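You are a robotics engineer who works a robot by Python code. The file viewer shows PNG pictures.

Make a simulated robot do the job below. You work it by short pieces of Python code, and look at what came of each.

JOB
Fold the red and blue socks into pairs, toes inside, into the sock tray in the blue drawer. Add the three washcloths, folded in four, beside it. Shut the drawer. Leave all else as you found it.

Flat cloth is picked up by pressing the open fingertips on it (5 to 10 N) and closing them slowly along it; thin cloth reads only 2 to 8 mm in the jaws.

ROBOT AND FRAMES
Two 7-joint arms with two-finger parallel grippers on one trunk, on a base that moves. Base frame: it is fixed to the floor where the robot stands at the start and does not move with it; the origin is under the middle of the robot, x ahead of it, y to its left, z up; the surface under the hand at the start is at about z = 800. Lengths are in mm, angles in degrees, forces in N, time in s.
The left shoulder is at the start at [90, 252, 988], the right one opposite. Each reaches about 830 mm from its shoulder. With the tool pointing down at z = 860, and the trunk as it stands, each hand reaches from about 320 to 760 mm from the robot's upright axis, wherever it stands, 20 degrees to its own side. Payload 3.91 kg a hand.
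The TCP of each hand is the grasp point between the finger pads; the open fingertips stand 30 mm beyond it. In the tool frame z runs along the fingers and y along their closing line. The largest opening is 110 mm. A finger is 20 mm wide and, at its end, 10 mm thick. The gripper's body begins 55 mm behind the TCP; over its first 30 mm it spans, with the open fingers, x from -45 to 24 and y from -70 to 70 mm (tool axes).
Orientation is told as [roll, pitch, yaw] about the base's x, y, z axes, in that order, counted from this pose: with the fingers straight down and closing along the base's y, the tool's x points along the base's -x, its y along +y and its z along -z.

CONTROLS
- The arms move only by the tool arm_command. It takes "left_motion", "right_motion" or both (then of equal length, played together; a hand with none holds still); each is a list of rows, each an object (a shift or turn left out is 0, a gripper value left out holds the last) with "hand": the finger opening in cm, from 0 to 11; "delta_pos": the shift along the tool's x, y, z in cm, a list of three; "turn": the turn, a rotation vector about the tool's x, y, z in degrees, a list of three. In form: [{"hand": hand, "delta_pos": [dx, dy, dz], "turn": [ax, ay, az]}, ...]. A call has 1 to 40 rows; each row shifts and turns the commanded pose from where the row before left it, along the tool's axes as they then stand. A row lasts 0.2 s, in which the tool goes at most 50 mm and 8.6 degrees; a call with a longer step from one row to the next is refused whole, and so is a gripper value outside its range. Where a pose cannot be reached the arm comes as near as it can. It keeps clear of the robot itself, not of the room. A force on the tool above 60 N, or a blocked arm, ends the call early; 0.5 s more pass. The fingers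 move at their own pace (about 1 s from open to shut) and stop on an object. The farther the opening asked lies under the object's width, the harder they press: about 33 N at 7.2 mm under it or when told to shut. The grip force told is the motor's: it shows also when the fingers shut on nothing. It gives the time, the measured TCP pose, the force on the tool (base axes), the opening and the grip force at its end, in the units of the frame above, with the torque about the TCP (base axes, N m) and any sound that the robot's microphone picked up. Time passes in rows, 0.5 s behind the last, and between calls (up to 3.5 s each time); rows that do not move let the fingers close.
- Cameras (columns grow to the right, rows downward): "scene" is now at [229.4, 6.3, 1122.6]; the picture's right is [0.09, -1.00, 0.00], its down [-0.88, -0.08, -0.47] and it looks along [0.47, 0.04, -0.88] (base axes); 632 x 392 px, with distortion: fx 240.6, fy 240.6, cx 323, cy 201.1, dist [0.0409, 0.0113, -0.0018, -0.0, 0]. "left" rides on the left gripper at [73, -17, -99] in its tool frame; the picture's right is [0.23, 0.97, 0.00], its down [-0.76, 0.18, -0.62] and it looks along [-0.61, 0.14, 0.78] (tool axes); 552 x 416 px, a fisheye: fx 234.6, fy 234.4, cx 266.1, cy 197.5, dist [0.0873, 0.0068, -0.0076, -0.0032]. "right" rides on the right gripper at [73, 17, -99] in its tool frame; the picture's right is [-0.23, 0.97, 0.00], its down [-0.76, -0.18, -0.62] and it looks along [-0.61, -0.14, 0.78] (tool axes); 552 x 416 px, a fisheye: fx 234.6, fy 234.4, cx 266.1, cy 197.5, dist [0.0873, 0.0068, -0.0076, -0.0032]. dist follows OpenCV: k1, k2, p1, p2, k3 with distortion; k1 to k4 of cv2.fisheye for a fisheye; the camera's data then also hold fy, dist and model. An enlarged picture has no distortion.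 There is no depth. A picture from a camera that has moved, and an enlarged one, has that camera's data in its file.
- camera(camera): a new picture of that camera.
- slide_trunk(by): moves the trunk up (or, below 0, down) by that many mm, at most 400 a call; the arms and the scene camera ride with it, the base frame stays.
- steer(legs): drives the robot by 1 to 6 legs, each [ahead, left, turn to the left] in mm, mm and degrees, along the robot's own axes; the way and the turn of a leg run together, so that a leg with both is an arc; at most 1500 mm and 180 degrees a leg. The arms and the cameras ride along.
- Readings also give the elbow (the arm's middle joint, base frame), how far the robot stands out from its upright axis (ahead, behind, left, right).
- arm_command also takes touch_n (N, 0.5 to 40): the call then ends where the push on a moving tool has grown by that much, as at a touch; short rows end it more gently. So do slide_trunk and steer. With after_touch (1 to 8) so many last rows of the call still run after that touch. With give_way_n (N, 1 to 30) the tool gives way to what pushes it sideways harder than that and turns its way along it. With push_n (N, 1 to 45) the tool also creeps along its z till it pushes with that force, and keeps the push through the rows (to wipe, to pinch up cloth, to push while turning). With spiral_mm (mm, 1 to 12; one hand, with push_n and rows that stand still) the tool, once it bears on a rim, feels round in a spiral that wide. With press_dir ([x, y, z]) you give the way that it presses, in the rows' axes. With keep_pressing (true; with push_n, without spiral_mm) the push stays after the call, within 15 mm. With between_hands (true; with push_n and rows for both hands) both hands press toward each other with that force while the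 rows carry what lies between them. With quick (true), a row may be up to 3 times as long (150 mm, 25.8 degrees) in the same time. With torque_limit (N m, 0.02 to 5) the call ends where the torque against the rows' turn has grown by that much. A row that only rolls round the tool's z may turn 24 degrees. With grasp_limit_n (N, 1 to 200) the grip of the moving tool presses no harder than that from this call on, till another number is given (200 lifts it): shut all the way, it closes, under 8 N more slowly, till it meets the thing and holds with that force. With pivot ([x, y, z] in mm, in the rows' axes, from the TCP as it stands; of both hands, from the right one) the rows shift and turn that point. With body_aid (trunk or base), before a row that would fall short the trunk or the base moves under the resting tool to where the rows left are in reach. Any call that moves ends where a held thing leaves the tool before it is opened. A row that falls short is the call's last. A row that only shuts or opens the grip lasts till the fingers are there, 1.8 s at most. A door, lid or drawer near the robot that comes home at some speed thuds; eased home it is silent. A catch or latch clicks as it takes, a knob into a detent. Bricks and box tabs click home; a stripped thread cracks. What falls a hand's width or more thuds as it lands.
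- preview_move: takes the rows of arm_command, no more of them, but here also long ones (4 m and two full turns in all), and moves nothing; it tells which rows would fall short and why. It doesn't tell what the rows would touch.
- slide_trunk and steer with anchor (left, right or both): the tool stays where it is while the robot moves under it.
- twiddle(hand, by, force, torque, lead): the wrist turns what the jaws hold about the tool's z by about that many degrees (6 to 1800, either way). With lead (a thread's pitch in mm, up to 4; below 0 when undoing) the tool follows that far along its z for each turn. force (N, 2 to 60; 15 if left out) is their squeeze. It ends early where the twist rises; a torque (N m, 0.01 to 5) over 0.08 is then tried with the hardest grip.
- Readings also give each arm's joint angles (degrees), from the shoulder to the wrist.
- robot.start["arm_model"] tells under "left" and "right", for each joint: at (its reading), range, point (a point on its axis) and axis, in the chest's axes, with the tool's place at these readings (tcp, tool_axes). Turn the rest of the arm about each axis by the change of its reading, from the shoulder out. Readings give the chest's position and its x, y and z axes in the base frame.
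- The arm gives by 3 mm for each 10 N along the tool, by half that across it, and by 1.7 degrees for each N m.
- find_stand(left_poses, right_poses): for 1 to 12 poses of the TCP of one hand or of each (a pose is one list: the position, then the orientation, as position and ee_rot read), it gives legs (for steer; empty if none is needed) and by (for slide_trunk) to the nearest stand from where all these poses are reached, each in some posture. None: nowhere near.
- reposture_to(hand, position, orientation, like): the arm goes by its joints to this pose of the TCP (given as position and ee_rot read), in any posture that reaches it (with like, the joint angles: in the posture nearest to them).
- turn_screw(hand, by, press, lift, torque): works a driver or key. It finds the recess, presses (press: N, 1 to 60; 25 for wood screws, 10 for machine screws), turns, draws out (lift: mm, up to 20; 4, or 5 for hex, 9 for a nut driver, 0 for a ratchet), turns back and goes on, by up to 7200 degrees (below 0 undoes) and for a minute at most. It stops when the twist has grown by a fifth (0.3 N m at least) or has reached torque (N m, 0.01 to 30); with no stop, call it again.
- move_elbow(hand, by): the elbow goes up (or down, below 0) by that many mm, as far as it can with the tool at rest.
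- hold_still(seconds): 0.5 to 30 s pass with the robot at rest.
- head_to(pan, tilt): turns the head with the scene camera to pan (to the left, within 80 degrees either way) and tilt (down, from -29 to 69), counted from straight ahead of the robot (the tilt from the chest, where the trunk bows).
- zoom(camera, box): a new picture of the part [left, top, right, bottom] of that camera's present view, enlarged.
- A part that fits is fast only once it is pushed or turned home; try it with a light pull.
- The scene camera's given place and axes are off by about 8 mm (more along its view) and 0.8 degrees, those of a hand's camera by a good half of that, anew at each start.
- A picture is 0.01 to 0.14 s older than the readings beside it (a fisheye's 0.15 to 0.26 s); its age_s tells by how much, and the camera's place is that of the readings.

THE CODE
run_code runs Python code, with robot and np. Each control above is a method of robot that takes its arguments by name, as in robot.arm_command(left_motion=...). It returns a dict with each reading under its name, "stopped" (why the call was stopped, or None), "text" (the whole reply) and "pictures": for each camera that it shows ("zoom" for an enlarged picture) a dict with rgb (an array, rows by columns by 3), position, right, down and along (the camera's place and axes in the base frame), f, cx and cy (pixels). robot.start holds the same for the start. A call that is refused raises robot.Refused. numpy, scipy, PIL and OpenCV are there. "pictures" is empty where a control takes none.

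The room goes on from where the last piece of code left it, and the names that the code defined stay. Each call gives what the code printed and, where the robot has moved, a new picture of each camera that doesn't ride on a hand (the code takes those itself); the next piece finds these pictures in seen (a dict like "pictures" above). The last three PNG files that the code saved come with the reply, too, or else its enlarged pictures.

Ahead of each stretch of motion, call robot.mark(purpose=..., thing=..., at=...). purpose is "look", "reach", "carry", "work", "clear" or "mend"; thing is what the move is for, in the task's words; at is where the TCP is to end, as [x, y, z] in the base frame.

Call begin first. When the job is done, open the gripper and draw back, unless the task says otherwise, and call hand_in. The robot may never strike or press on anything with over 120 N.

Request:
begin()

```text
The code runs in /workdir/runs/start0.
t: 0.0
left_position: [529.4, 239.3, 878.2]
left_ee_rot: [-0.4, 0.0, 0.3]
left_contact_force: [0.0, 0.0, 0.0]
left_moment: [0.0, 0.0, 0.0]
left_grip_width: 110.0
left_finger_force: 0.0
left_joint angles: [133.1, 47.3, -85.1, 102.8, 97.0, -98.2, 56.6]
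left_elbow: [336.0, 476.0, 1019.1]
right_position: [472.4, -132.6, 939.3]
right_ee_rot: [0.2, 0.1, -0.2]
right_contact_force: [0.0, 0.0, 0.0]
right_moment: [0.0, 0.0, 0.0]
right_grip_width: 110.0
right_finger_force: 0.1
right_joint angles: [143.6, 34.9, -86.2, 108.1, -72.1, 98.2, -104.8]
right_elbow: [367.1, -418.0, 1074.9]
trunk travel left (down, up): [-246.0, 268.0]
robot x, y, heading: [-2.1, 3.0, 0.1]
stands out: [580.0, 320.0, 540.0, 480.0]
chest position: [74.0, 0.0, 999.5]
chest axes: [[0.8048, 0.0, -0.5935], [0.0, 1.0, 0.0], [0.5935, 0.0, 0.8048]]
head pan, tilt: [5.2, 61.9]
at 0 s; pictures: scene
```

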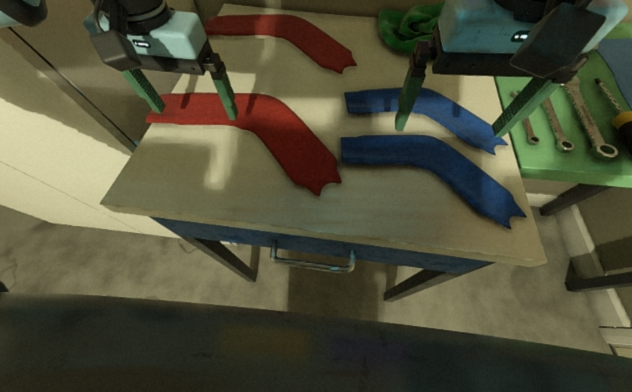

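```python
import os, json
from PIL import Image
print(os.getcwd())
print(robot.start.keys())
for k,v in robot.start.items():
    if k not in('pictures',): print(k, v)
for c in ['scene','left','right']:
    r=robot.camera(camera=c)
    p=r['pictures'][c]
    print(c,{k:v for k,v in p.items() if k!='rgb'})
    Image.fromarray(p['rgb']).resize((p['rgb'].shape[1]*2,p['rgb'].shape[0]*2),Image.LANCZOS).save(f'{c}.png')
```

```text
/workdir/runs/start0
dict_keys(['stopped', 'text', 't', 'left_position', 'left_ee_rot', 'left_contact_force', 'left_moment', 'left_grip_width', 'left_finger_force', 'left_joint angles', 'left_elbow', 'right_position', 'right_ee_rot', 'right_contact_force', 'right_moment', 'right_grip_width', 'right_finger_force', 'right_joint angles', 'right_elbow', 'trunk travel left (down, up)', 'robot x, y, heading', 'stands out', 'chest position', 'chest axes', 'head pan, tilt', 'pictures', 'arm_model'])
stopped None
text t: 0.0
left_position: [529.4, 239.3, 878.2]
left_ee_rot: [-0.4, 0.0, 0.3]
left_contact_force: [0.0, 0.0, 0.0]
left_moment: [0.0, 0.0, 0.0]
left_grip_width: 110.0
left_finger_force: 0.0
left_joint angles: [133.1, 47.3, -85.1, 102.8, 97.0, -98.2, 56.6]
left_elbow: [336.0, 476.0, 1019.1]
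right_position: [472.4, -132.6, 939.3]
right_ee_rot: [0.2, 0.1, -0.2]
right_contact_force: [0.0, 0.0, 0.0]
right_moment: [0.0, 0.0, 0.0]
right_grip_width: 110.0
right_finger_force: 0.1
right_joint angles: [143.6, 34.9, -86.2, 108.1, -72.1, 98.2, -104.8]
right_elbow: [367.1, -418.0, 1074.9]
trunk travel left (down, up): [-246.0, 268.0]
robot x, y, heading: [-2.1, 3.0, 0.1]
stands out: [580.0, 320.0, 540.0, 480.0]
chest position: [74.0, 0.0, 999.5]
chest axes: [[0.8048, 0.0, -0.5935], [0.0, 1.0, 0.0], [0.5935, 0.0, 0.8048]]
head pan, tilt: [5.2, 61.9]
t 0.0
left_position [529.4, 239.3, 878.2]
left_ee_rot [-0.4, 0.0, 0.3]
left_contact_force [0.0, 0.0, 0.0]
left_moment [0.0, 0.0, 0.0]
left_grip_width 110.0
left_finger_force 0.0
left_joint angles [133.1, 47.3, -85.1, 102.8, 97.0, -98.2, 56.6]
left_elbow [336.0, 476.0, 1019.1]
right_position [472.4, -132.6, 939.3]
right_ee_rot [0.2, 0.1, -0.2]
right_contact_force [0.0, 0.0, 0.0]
right_moment [0.0, 0.0, 0.0]
right_grip_width 110.0
right_finger_force 0.1
right_joint angles [143.6, 34.9, -86.2, 108.1, -72.1, 98.2, -104.8]
right_elbow [367.1, -418.0, 1074.9]
trunk travel left (down, up) [-246.0, 268.0]
robot x, y, heading [-2.1, 3.0, 0.1]
stands out [580.0, 320.0, 540.0, 480.0]
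chest position [74.0, 0.0, 999.5]
chest axes [[0.8048, 0.0, -0.5935], [0.0, 1.0, 0.0], [0.5935, 0.0, 0.8048]]
head pan, tilt [5.2, 61.9]
arm_model {'left': {'at': [133.13, 47.28, -85.13, 102.81, 96.96, -98.18, 56.56], 'range': [[-66.0, 170.0], [-23.0, 147.0], [-147.0, 147.0], [2.0, 144.0], [-164.0, 164.0], [-115.0, 115.0], [-172.0, 172.0]], 'point': [[20.0, 182.0, 0.0], [20.0, 252.0, 0.0], [69.4, 325.4, 46.3], [199.0, 476.2, 171.2], [251.5, 412.4, 232.4], [325.6, 240.7, 325.4], [358.2, 240.3, 281.2]], 'axis': [[0.0, -1.0, 0.0], [-0.6837, 0.0, 0.7298], [-0.4951, -0.7347, -0.4638], [0.7268, -0.0576, -0.6845], [-0.3545, 0.822, -0.4457], [-0.6721, -0.5554, -0.4898], [-0.593, 0.0076, 0.8051]], 'slides': [False, False, False, False, False, False, False], 'tcp': [438.3, 239.3, 172.5], 'tool_axes': [[-0.8052, -0.0051, -0.593], [0.0004, 1.0, -0.0092], [0.593, -0.0076, -0.8051]]}, 'right': {'at': [143.61, 34.95, -86.18, 108.09, -72.05, 98.22, -104.84], 'range': [[-66.0, 170.0], [-23.0, 147.0], [-147.0, 147.0], [2.0, 144.0], [-164.0, 164.0], [-115.0, 115.0], [-172.0, 172.0]], 'point': [[20.0, -182.0, 0.0], [20.0, -252.0, 0.0], [68.6, -309.2, 65.9], [190.4, -418.1, 234.6], [218.8, -332.9, 284.6], [243.9, -133.3, 341.0], [276.5, -133.1, 296.7]], 'axis': [[0.0, -1.0, 0.0], [0.805, 0.0, -0.5933], [0.4863, -0.5728, 0.6598], [-0.8259, -0.0546, 0.5612], [0.1203, 0.9553, 0.27], [-0.7786, 0.2595, -0.5713], [0.5924, 0.0035, -0.8057]], 'slides': [False, False, False, False, False, False, False], 'tcp': [356.4, -132.7, 187.9], 'tool_axes': [[-0.8057, 0.0036, -0.5924], [0.0009, 1.0, 0.005], [0.5924, 0.0035, -0.8057]]}}
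scene {'position': array([ 229.4,    6.3, 1122.6]), 'right': array([ 0.0908, -0.9959,  0.    ]), 'down': array([-0.8787, -0.0801, -0.4707]), 'along': array([ 0.4687,  0.0427, -0.8823]), 'f': 240.6, 'cx': 323.0, 'cy': 201.1, 'fy': 240.6, 'dist': array([ 0.0409,  0.0113, -0.0018, -0.    ,  0.    ]), 'model': 'radial', 'age_s': 0.119}
left {'position': array([456.2, 222. , 977.9]), 'right': array([-0.2338,  0.9722, -0.0075]), 'down': array([0.7614, 0.1878, 0.6205]), 'along': array([ 0.6046,  0.1394, -0.7842]), 'f': 234.6, 'cx': 266.1, 'cy': 197.5, 'fy': 234.4, 'dist': array([ 0.0873,  0.0068, -0.0076, -0.0032]), 'model': 'fisheye', 'age_s': 0.236}
right {'position': array([ 400.3, -115.2, 1038.1]), 'right': array([0.2291, 0.9734, 0.0025]), 'down': array([ 0.7628, -0.1812,  0.6208]), 'along': array([ 0.6047, -0.1404, -0.784 ]), 'f': 234.6, 'cx': 266.1, 'cy': 197.5, 'fy': 234.4, 'dist': array([ 0.0873,  0.0068, -0.0076, -0.0032]), 'model': 'fisheye', 'age_s': 0.207}
at 0 s; pictures: scene.png, left.png, right.png
```

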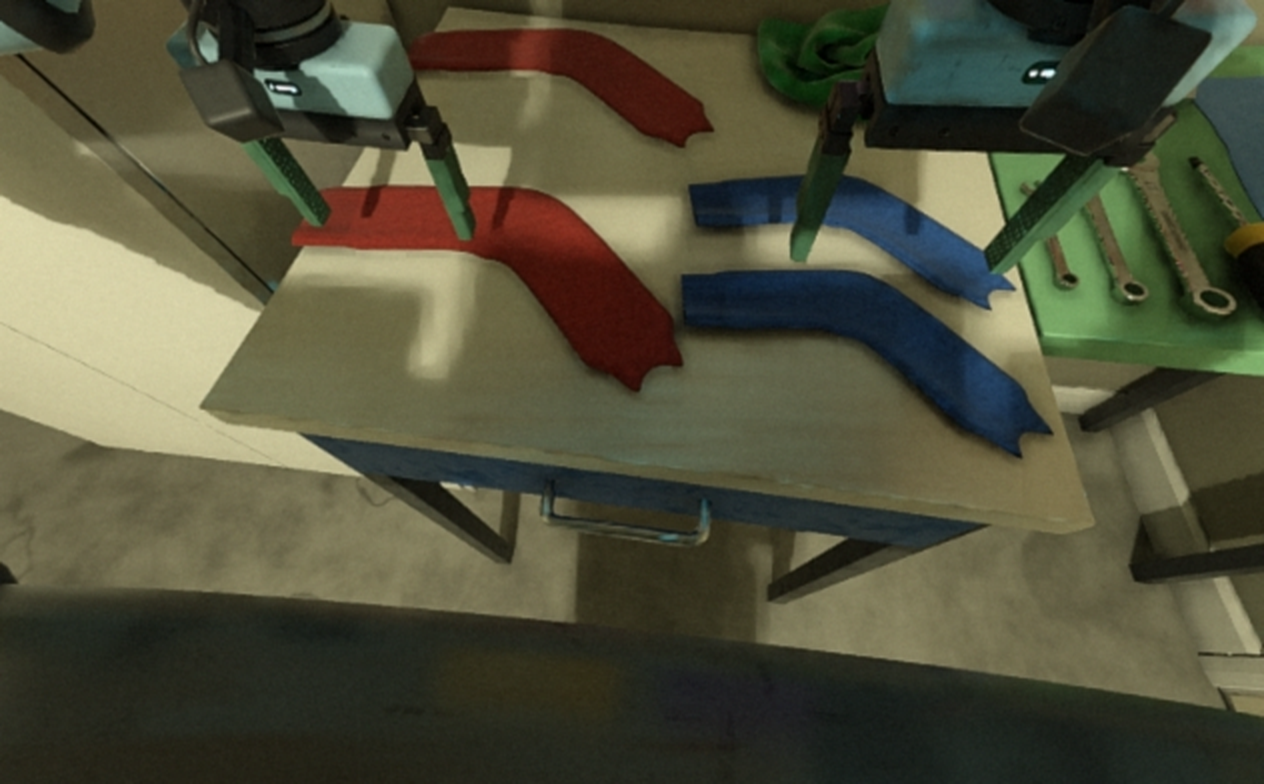

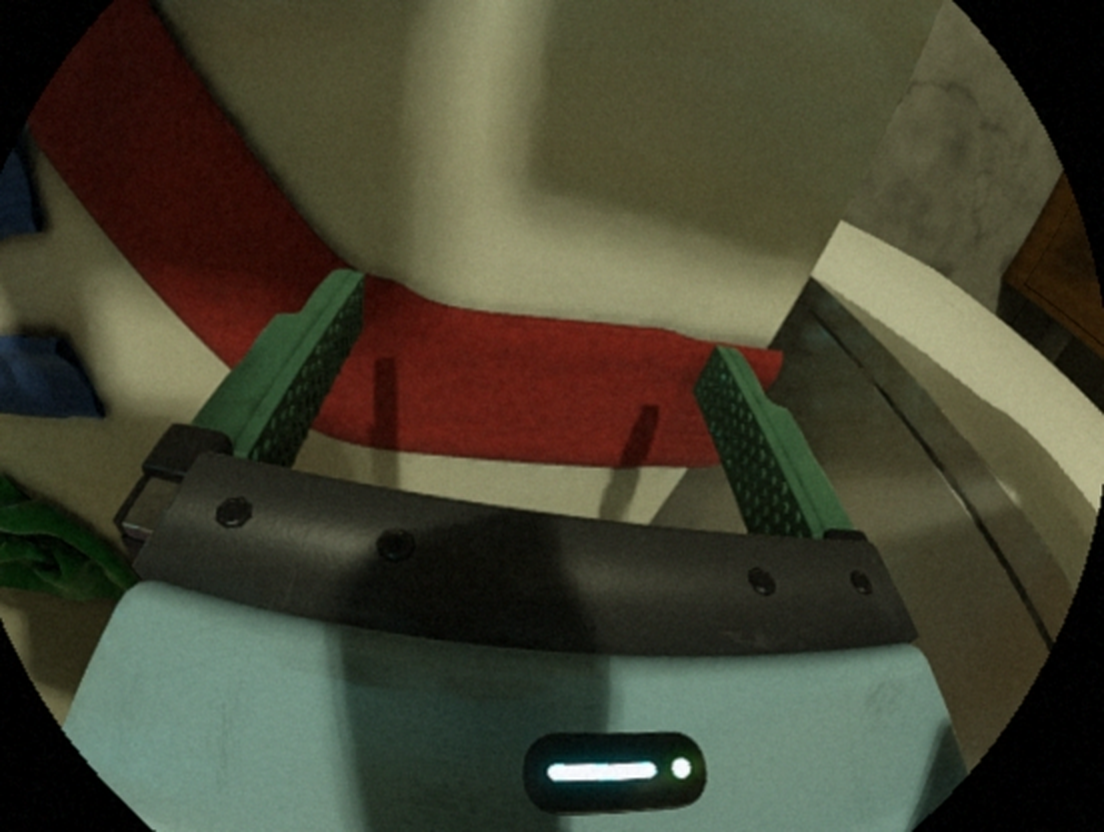

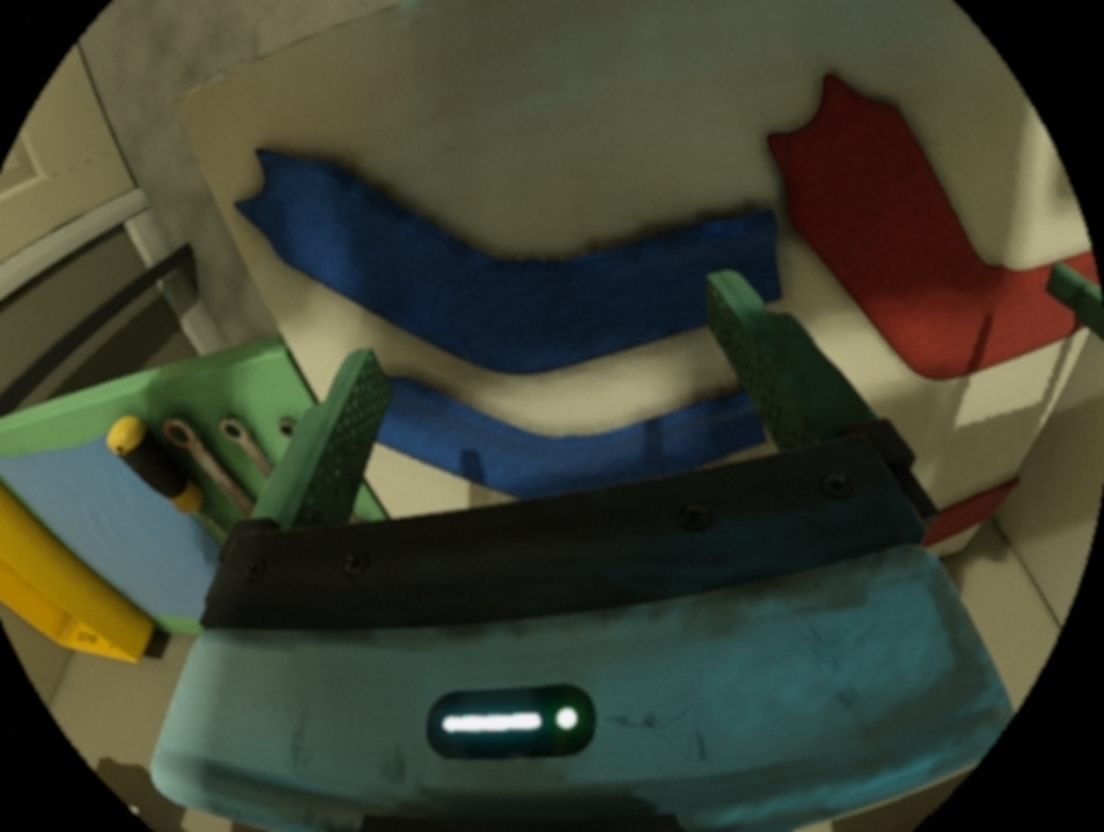

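```python
def save(p,name,s=2):
    Image.fromarray(p['rgb']).resize((int(p['rgb'].shape[1]*s),int(p['rgb'].shape[0]*s)),Image.LANCZOS).save(name)
P0={c:robot.camera(camera=c)['pictures'][c] for c in ['scene','left','right']}
robot.mark(purpose='look',thing='washcloths and socks',at=[529,239,878])
r=robot.head_to(pan=0,tilt=35)
print(r['text'])
p=robot.camera(camera='scene')['pictures']['scene']; P1=p
save(p,'scene.png')
```

```text
t: 1.3
left_position: [529.4, 239.3, 878.2]
left_ee_rot: [-0.4, 0.0, 0.3]
left_contact_force: [0.0, 0.0, 0.0]
left_moment: [0.0, 0.0, 0.0]
left_grip_width: 110.0
left_finger_force: 0.0
left_joint angles: [133.1, 47.3, -85.1, 102.8, 97.0, -98.2, 56.6]
left_elbow: [336.0, 476.0, 1019.1]
right_position: [472.4, -132.6, 939.3]
right_ee_rot: [0.2, 0.1, -0.2]
right_contact_force: [0.0, 0.1, -0.1]
right_moment: [-0.01, 0.0, 0.0]
right_grip_width: 110.0
right_finger_force: 0.0
right_joint angles: [143.6, 34.9, -86.2, 108.1, -72.1, 98.2, -104.8]
right_elbow: [367.1, -418.0, 1074.9]
trunk travel left (down, up): [-246.0, 268.0]
robot x, y, heading: [-2.1, 3.0, 0.1]
stands out: [580.0, 320.0, 540.0, 480.0]
chest position: [74.0, 0.0, 999.5]
chest axes: [[0.8048, 0.0, -0.5935], [0.0, 1.0, 0.0], [0.5935, 0.0, 0.8048]]
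head pan, tilt: [0.0, 34.9]
at 1 s; pictures: scene, scene.png
```

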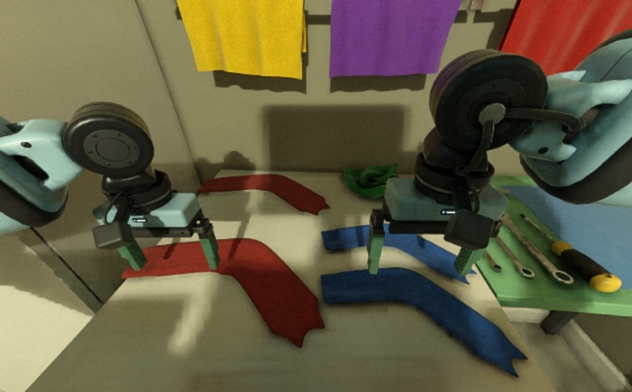

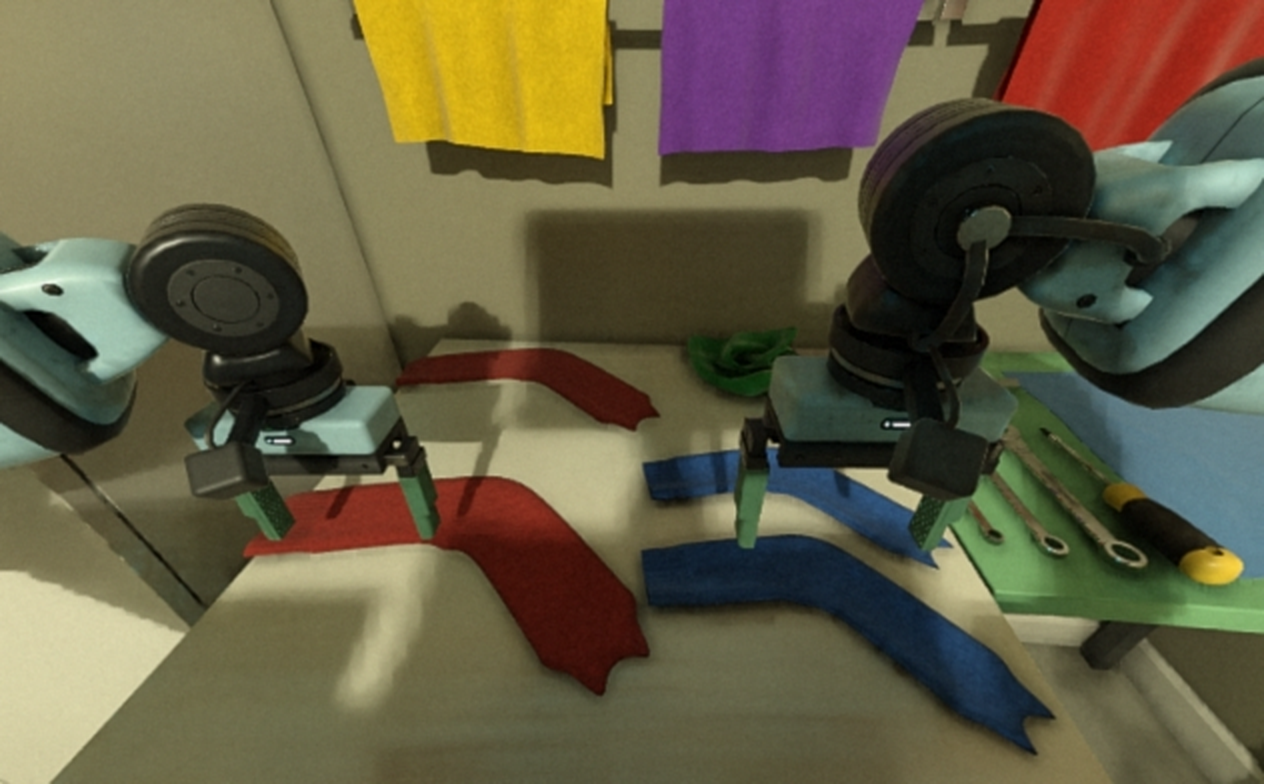

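```python
r=robot.head_to(pan=-8,tilt=5)
p=robot.camera(camera='scene')['pictures']['scene']; P2=p
print({k:v for k,v in p.items() if k!='rgb'})
save(p,'scene.png')
```

```text
{'position': array([ 261.6,  -14.1, 1215.6]), 'right': array([-0.1383, -0.9904,  0.    ]), 'down': array([-0.0868,  0.0121, -0.9962]), 'along': array([ 0.9866, -0.1378, -0.0876]), 'f': 240.6, 'cx': 323.0, 'cy': 201.1, 'fy': 240.6, 'dist': array([ 0.0409,  0.0113, -0.0018, -0.    ,  0.    ]), 'model': 'radial', 'age_s': 0.104}
at 3 s; pictures: scene, scene.png
```

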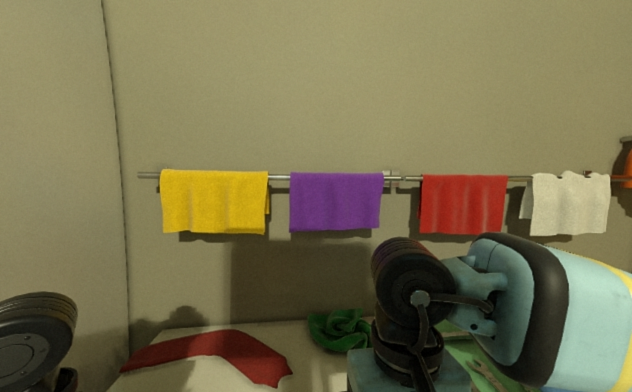

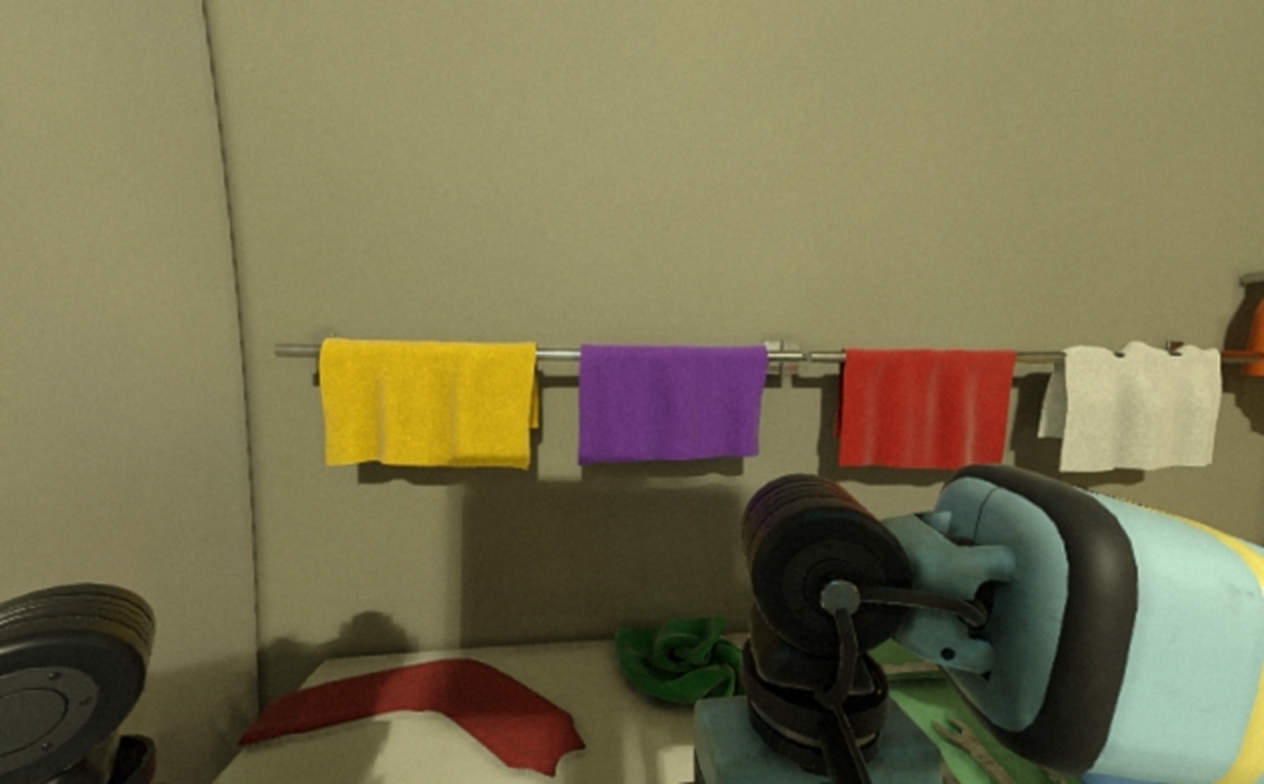

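```python
def zoom(cam,box,name=None):
    r=robot.zoom(camera=cam,box=box); p=r['pictures']['zoom']
    if name: Image.fromarray(p['rgb']).save(name)
    return p
z1=zoom('scene',[130,140,410,260],'z1.png')
z2=zoom('scene',[380,140,632,260],'z2.png')
z3=zoom('scene',[285,290,405,370],'z3.png')
print(z1['rgb'].shape,{k:v for k,v in z1.items() if k!='rgb'})
```

```text
(389, 632, 3) {'position': array([ 261.6,  -14.1, 1215.6]), 'right': array([-0.1383, -0.9904,  0.    ]), 'down': array([-0.0868,  0.0121, -0.9962]), 'along': array([ 0.9866, -0.1378, -0.0876]), 'f': 554.9, 'cx': 432.3, 'cy': 196.9, 'age_s': 0.104}
at 3 s; pictures: z1.png, z2.png, z3.png
```

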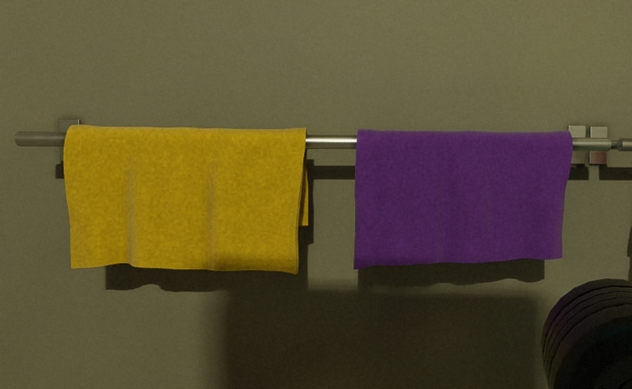

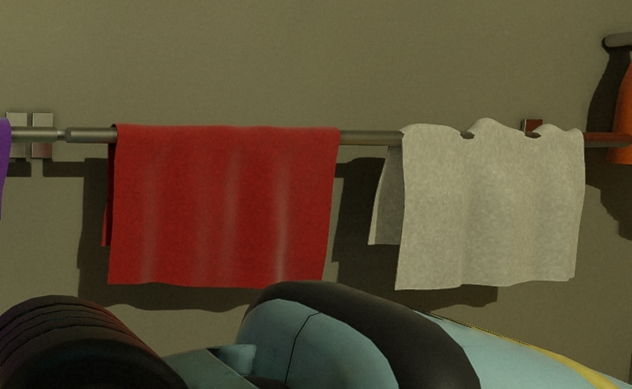

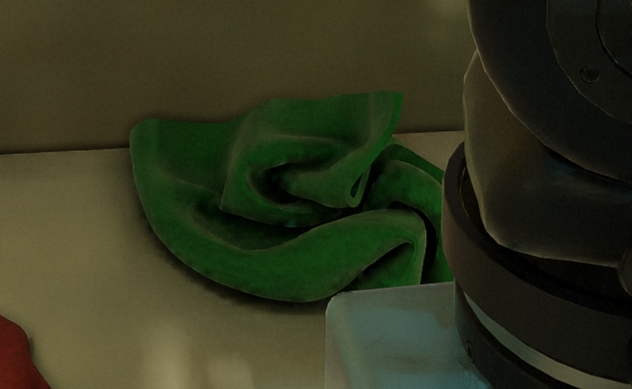

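```python
r=robot.head_to(pan=-55,tilt=12)
p=robot.camera(camera='scene')['pictures']['scene']; P3=p
print({k:v for k,v in p.items() if k!='rgb'})
save(p,'scene.png')
```

```text
{'position': array([ 219.8,  -84.6, 1203. ]), 'right': array([-0.8181, -0.5751,  0.    ]), 'down': array([-0.1196,  0.1702, -0.9781]), 'along': array([ 0.5625, -0.8002, -0.208 ]), 'f': 240.6, 'cx': 323.0, 'cy': 201.1, 'fy': 240.6, 'dist': array([ 0.0409,  0.0113, -0.0018, -0.    ,  0.    ]), 'model': 'radial', 'age_s': 0.116}
at 4 s; pictures: scene, scene.png
```

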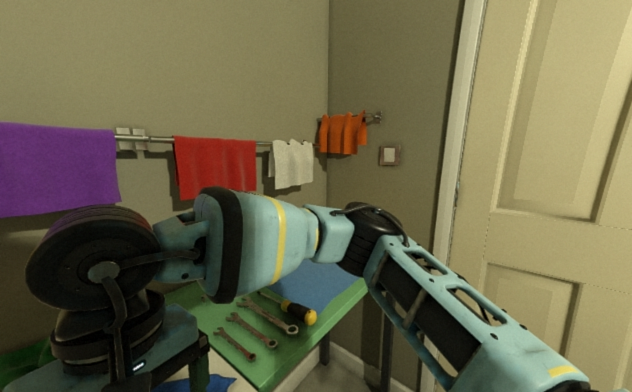

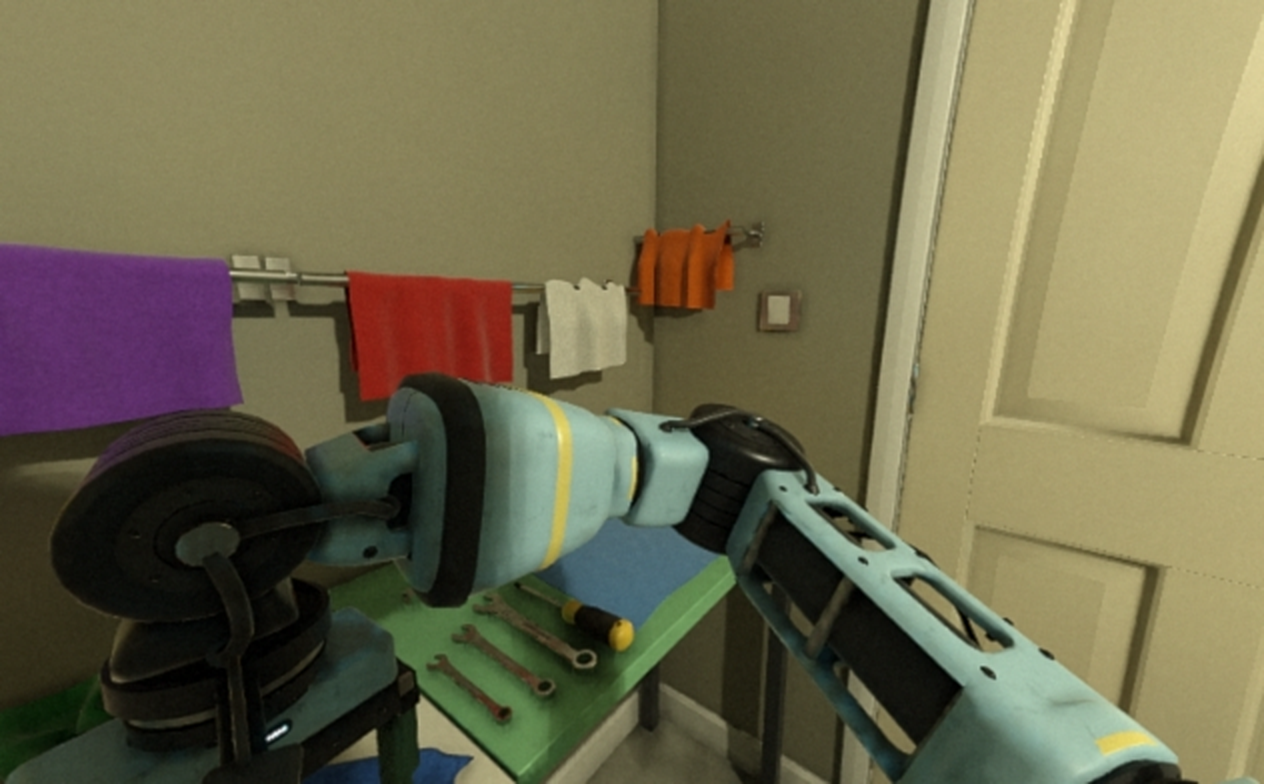

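```python
z4=zoom('scene',[250,95,410,195],'z1.png')
z5=zoom('scene',[180,240,400,392],'z2.png')
r=robot.head_to(pan=65,tilt=25)
p=robot.camera(camera='scene')['pictures']['scene']; P4=p
print({k:v for k,v in p.items() if k!='rgb'})
save(p,'scene.png')
```

```text
{'position': array([ 203.4,   92.1, 1179.7]), 'right': array([ 0.9057, -0.4239,  0.    ]), 'down': array([-0.1788, -0.3821, -0.9067]), 'along': array([ 0.3844,  0.8212, -0.4218]), 'f': 240.6, 'cx': 323.0, 'cy': 201.1, 'fy': 240.6, 'dist': array([ 0.0409,  0.0113, -0.0018, -0.    ,  0.    ]), 'model': 'radial', 'age_s': 0.109}
at 7 s; pictures: scene, z1.png, z2.png, scene.png
```

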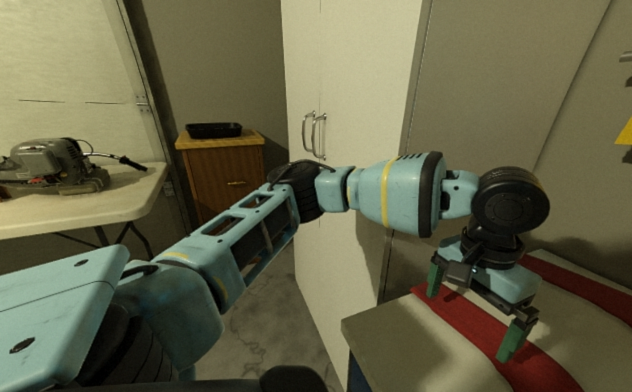

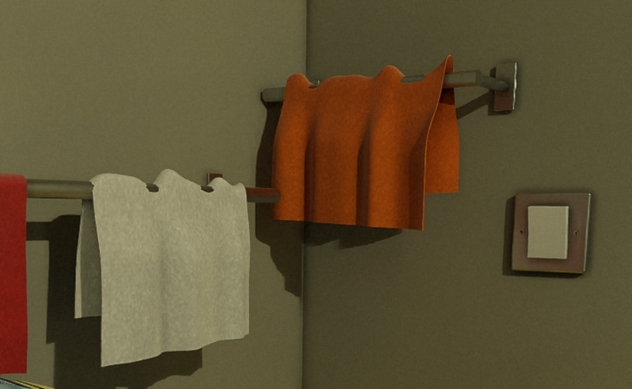

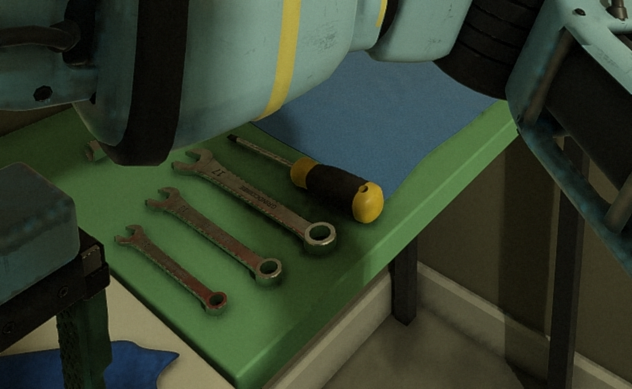

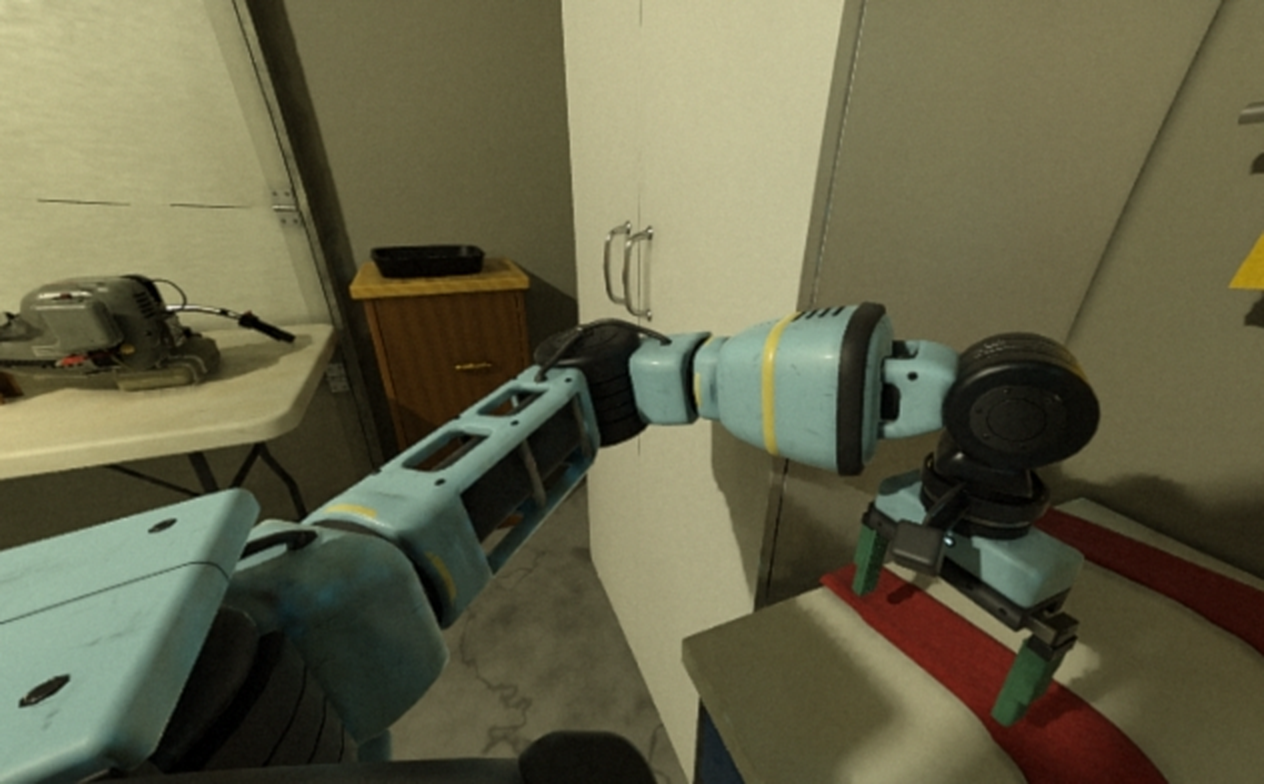

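```python
import cv2
from scipy.spatial.transform import Rotation as Rot
np.set_printoptions(precision=1,suppress=True,linewidth=150)
def rays(p,uv):
    uv=np.atleast_2d(np.array(uv,float))
    K=np.array([[p['f'],0,p['cx']],[0,p.get('fy',p['f']),p['cy']],[0,0,1]])
    m=p.get('model')
    if m=='fisheye':
        x=(uv[:,0]-p['cx'])/p['f']; y=(uv[:,1]-p['cy'])/p['fy']
        td=np.hypot(x,y); th=td.copy(); k=p['dist']
        for _ in range(20):
            t2=th*th
            f=th*(1+k[0]*t2+k[1]*t2**2+k[2]*t2**3+k[3]*t2**4)-td
            df=1+3*k[0]*t2+5*k[1]*t2**2+7*k[2]*t2**3+9*k[3]*t2**4
            th-=f/df
        s=np.sin(th)/np.maximum(td,1e-9)
        d=np.c_[x*s,y*s,np.cos(th)]
    elif m=='radial':
        n=cv2.undistortPointsIter(uv.reshape(-1,1,2),K,np.array(p['dist'],float),None,None,(3,50,1e-9)).reshape(-1,2)
        d=np.c_[n,np.ones(len(n))]
    else:
        d=np.c_[(uv[:,0]-p['cx'])/p['f'],(uv[:,1]-p['cy'])/p['f'],np.ones(len(uv))]
    R=np.array([p['right'],p['down'],p['along']])
    d=d@R
    return d/np.linalg.norm(d,axis=1,keepdims=True)
def onplane(p,uv,val=800,ax=2):
    d=rays(p,uv); o=np.array(p['position'])
    t=(val-o[ax])/d[:,ax]
    return o+d*t[:,None]
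def proj(p,X):
    X=np.atleast_2d(np.array(X,float))
    R=np.array([p['right'],p['down'],p['along']])
    c=(X-np.array(p['position']))@R.T
    m=p.get('model')
    if m=='fisheye':
        r=np.hypot(c[:,0],c[:,1]); th=np.arctan2(r,c[:,2]); k=p['dist']; t2=th*th
        td=th*(1+k[0]*t2+k[1]*t2**2+k[2]*t2**3+k[3]*t2**4)
        s=td/np.maximum(r,1e-9)
        uv=np.c_[p['f']*c[:,0]*s+p['cx'],p['fy']*c[:,1]*s+p['cy']]
        uv[th>1.35]=-1e4
        return uv
    x=c[:,0]/c[:,2]; y=c[:,1]/c[:,2]
    if m=='radial':
        k1,k2,p1,p2,k3=p['dist']; r2=x*x+y*y
        g=1+k1*r2+k2*r2**2+k3*r2**3
        x,y=x*g+2*p1*x*y+p2*(r2+2*x*x), y*g+p1*(r2+2*y*y)+2*p2*x*y
    uv=np.c_[p['f']*x+p['cx'],p.get('fy',p['f'])*y+p['cy']]
    uv[c[:,2]<1]=-1e4
    return uv
def tri(obs):
    A=np.zeros((3,3));b=np.zeros(3)
    for p,uv in obs:
        d=rays(p,uv)[0]; M=np.eye(3)-np.outer(d,d); A+=M; b+=M@np.array(p['position'])
    X=np.linalg.solve(A,b)
    return X,[float(np.linalg.norm(proj(p,X)[0]-np.array(uv))) for p,uv in obs]
def ortho(p,xr=(250,1000),yr=(-450,450),z=800,s=1.3,grid=50,name=None):
    xs=np.arange(xr[1],xr[0],-1/s); ys=np.arange(yr[1],yr[0],-1/s)
    Y,X=np.meshgrid(ys,xs)
    uv=proj(p,np.c_[X.ravel(),Y.ravel(),np.full(X.size,z)]).astype(np.float32)
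    im=cv2.remap(p['rgb'],uv[:,0].reshape(X.shape),uv[:,1].reshape(X.shape),cv2.INTER_CUBIC)
    im=np.clip(255*(im/255.)**0.7,0,255).astype(np.uint8).copy()
    raw=im.copy()
    if grid:
        ov=im.copy()
        for x in np.arange(np.ceil(xr[0]/grid)*grid,xr[1],grid):
            v=int((xr[1]-x)*s); cv2.line(ov,(0,v),(im.shape[1],v),(255,255,255),1)
        for y in np.arange(np.ceil(yr[0]/grid)*grid,yr[1],grid):
            u=int((yr[1]-y)*s); cv2.line(ov,(u,0),(u,im.shape[0]),(255,255,255),1)
        im=cv2.addWeighted(ov,0.25,im,0.75,0)
        for x in np.arange(np.ceil(xr[0]/grid)*grid,xr[1],grid):
            cv2.putText(im,str(int(x)),(2,int((xr[1]-x)*s)-2),0,0.4,(255,255,0),1)
        for y in np.arange(np.ceil(yr[0]/grid)*grid,yr[1],grid):
            cv2.putText(im,str(int(y)),(int((yr[1]-y)*s)+2,12),0,0.4,(255,255,0),1)
    if name: Image.fromarray(im).save(name)
    return raw
ortho(P0['scene'],name='o1.png'); ortho(P1,name='o2.png'); ortho(P0['right'],name='o3.png')
# rail triangulation
print('purple TR',tri([(P2,(383,173)),(P3,(113.5,130))]))
print('purple BR',tri([(P2,(379,228)),(P3,(120.5,201.5))]))
print('purple BL',tri([(P2,(290,232)),(P1,(329.5,77))]))
print('yellow BL',tri([(P2,(163,232)),(P1,(197,71))]))
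print('yellow BR',tri([(P2,(264,234)),(P1,(302,79))]))
print('red TL',tri([(P2,(421.5,175)),(P3,(174,135.5))]))
print('red TR',tri([(P2,(507.5,176)),(P3,(255.5,141))]))
print('white BL',tri([(P2,(530,235.5)),(P3,(275,189))]))
print('table back L', onplane(P1,[(220,169.5)]), onplane(P2,[(163,330)]))
```

```text
purple TR (array([ 969. , -298.2, 1239.7]), [1.1752637718793795, 1.514148813307768])
purple BR (array([ 933.9, -275.8, 1077.4]), [1.1506771613616784, 1.4570255541749548])
purple BL (array([ 953.1,  -15.7, 1065.4]), [0.44712170867693934, 0.5057453099862864])
yellow BL (array([ 983.3,  330.5, 1070.7]), [0.16850372648263554, 0.1710824701585949])
yellow BR (array([ 956.3,   56.6, 1060.7]), [0.8954094117121724, 1.0021032525951756])
red TL (array([ 980.8, -429.9, 1235. ]), [1.5586850604526448, 1.6937449350133889])
red TR (array([ 931.9, -675.6, 1229. ]), [1.416805882318547, 1.1464600921405523])
white BL (array([ 903. , -731.8, 1050.5]), [1.4115236336327446, 1.074467269451331])
table back L [[952.4 329.7 800. ]] [[968.2 333.5 800. ]]
at 7 s; pictures: o1.png, o2.png, o3.png
```

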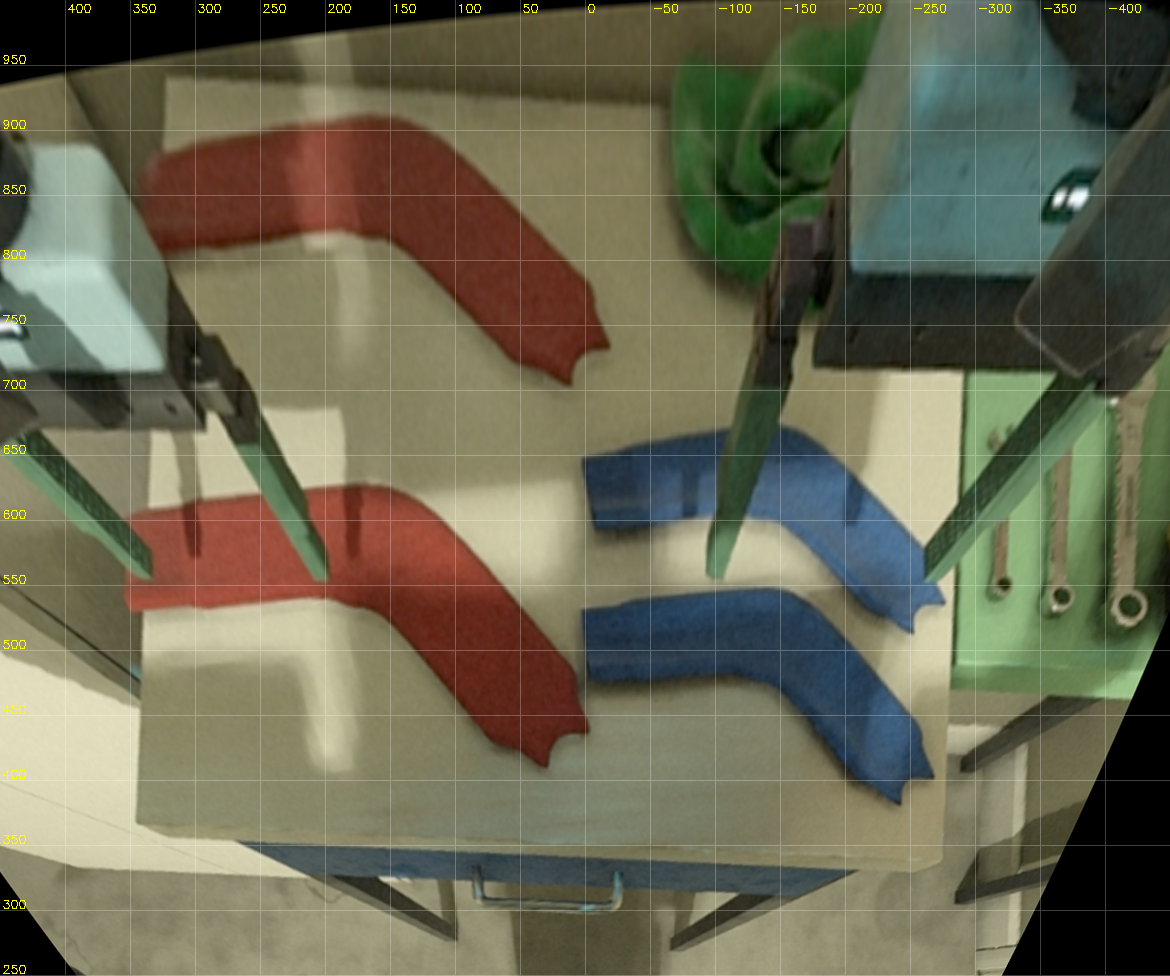

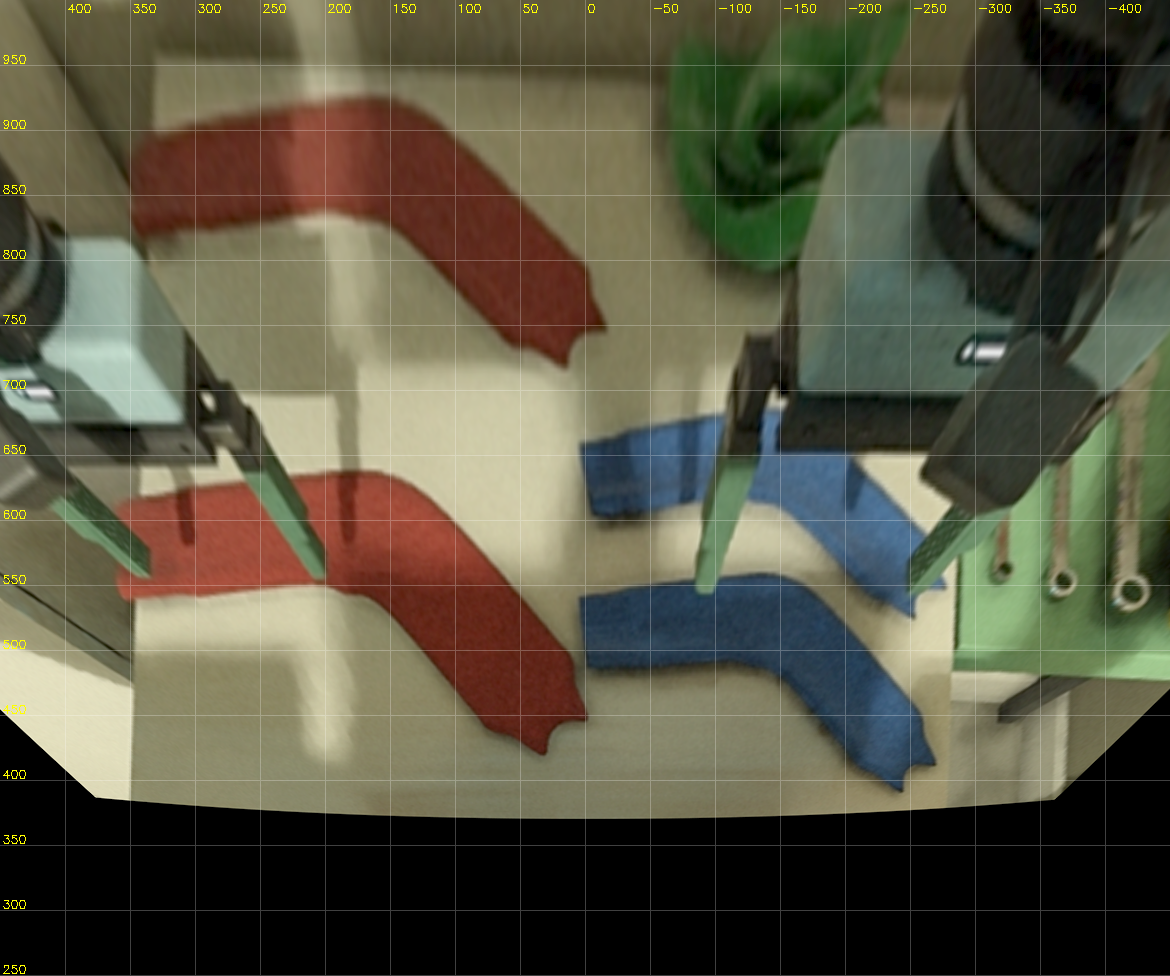

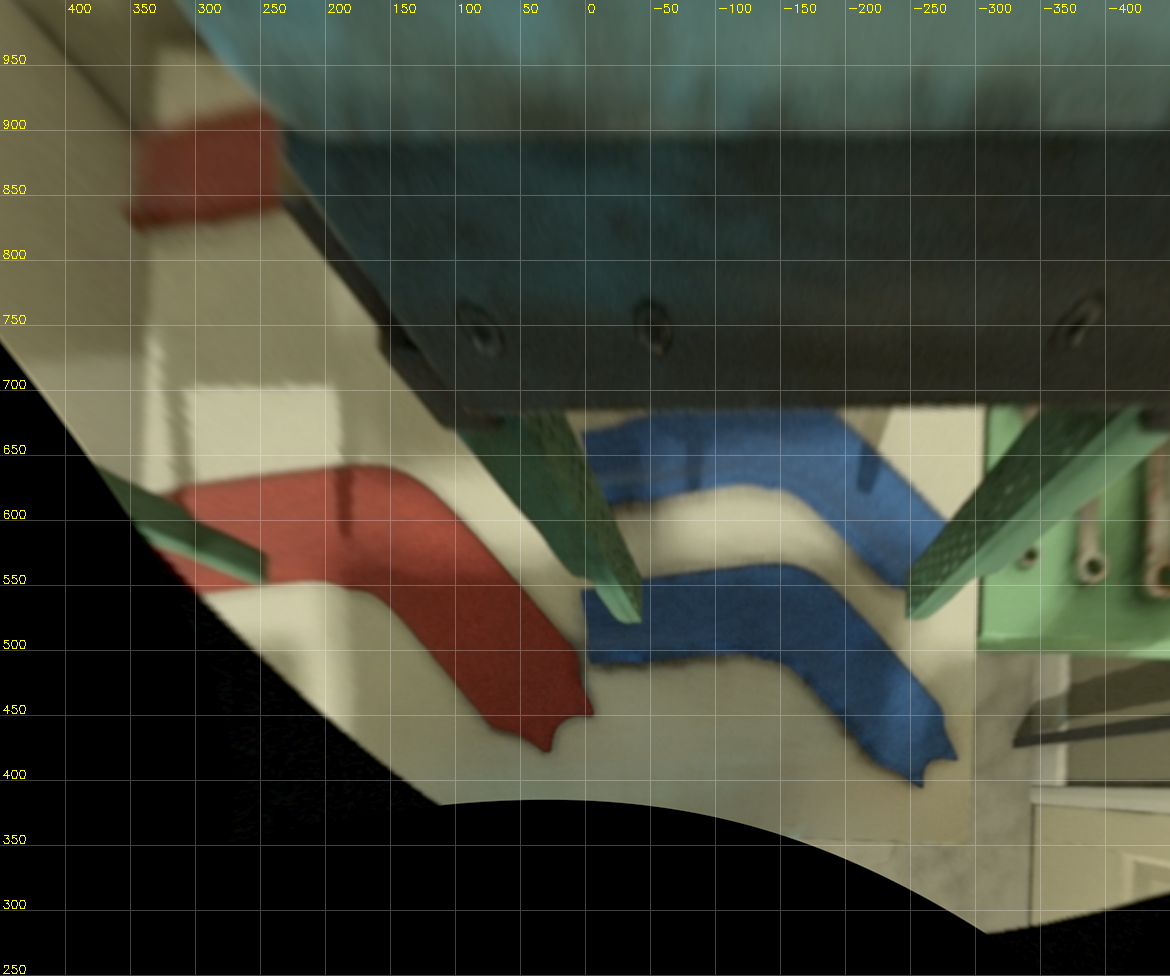

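```python
r=robot.head_to(pan=-20,tilt=12)
p=robot.camera(camera='scene')['pictures']['scene']; P5=p
save(p,'scene.png')
pts={'yellow':[960,190,1150],'purple':[950,-150,1150],'red':[940,-550,1150],'white':[920,-860,1150]}
ims=[];Z5={}
for k,X in pts.items():
    u,v=proj(p,X)[0]; w=80 if k in('yellow','purple') else 55
    if k=='yellow': w=95
    box=[int(max(0,u-w)),int(v-w*0.62),int(min(632,u+w)),int(v+w*0.62)]
    z=zoom('scene',box); Z5[k]=z; print(k,box,z['rgb'].shape)
    ims.append(cv2.resize(z['rgb'],(632,392)))
im=np.vstack([np.hstack(ims[:2]),np.hstack(ims[2:])])
Image.fromarray(np.clip(255*(im/255.)**0.75,0,255).astype(np.uint8)).save('z1.png')
```

```text
yellow [36, 112, 226, 230] (389, 632, 3)
purple [198, 119, 358, 218] (389, 632, 3)
red [343, 131, 453, 199] (389, 632, 3)
white [418, 129, 528, 197] (389, 632, 3)
at 9 s; pictures: scene, scene.png, z1.png
```

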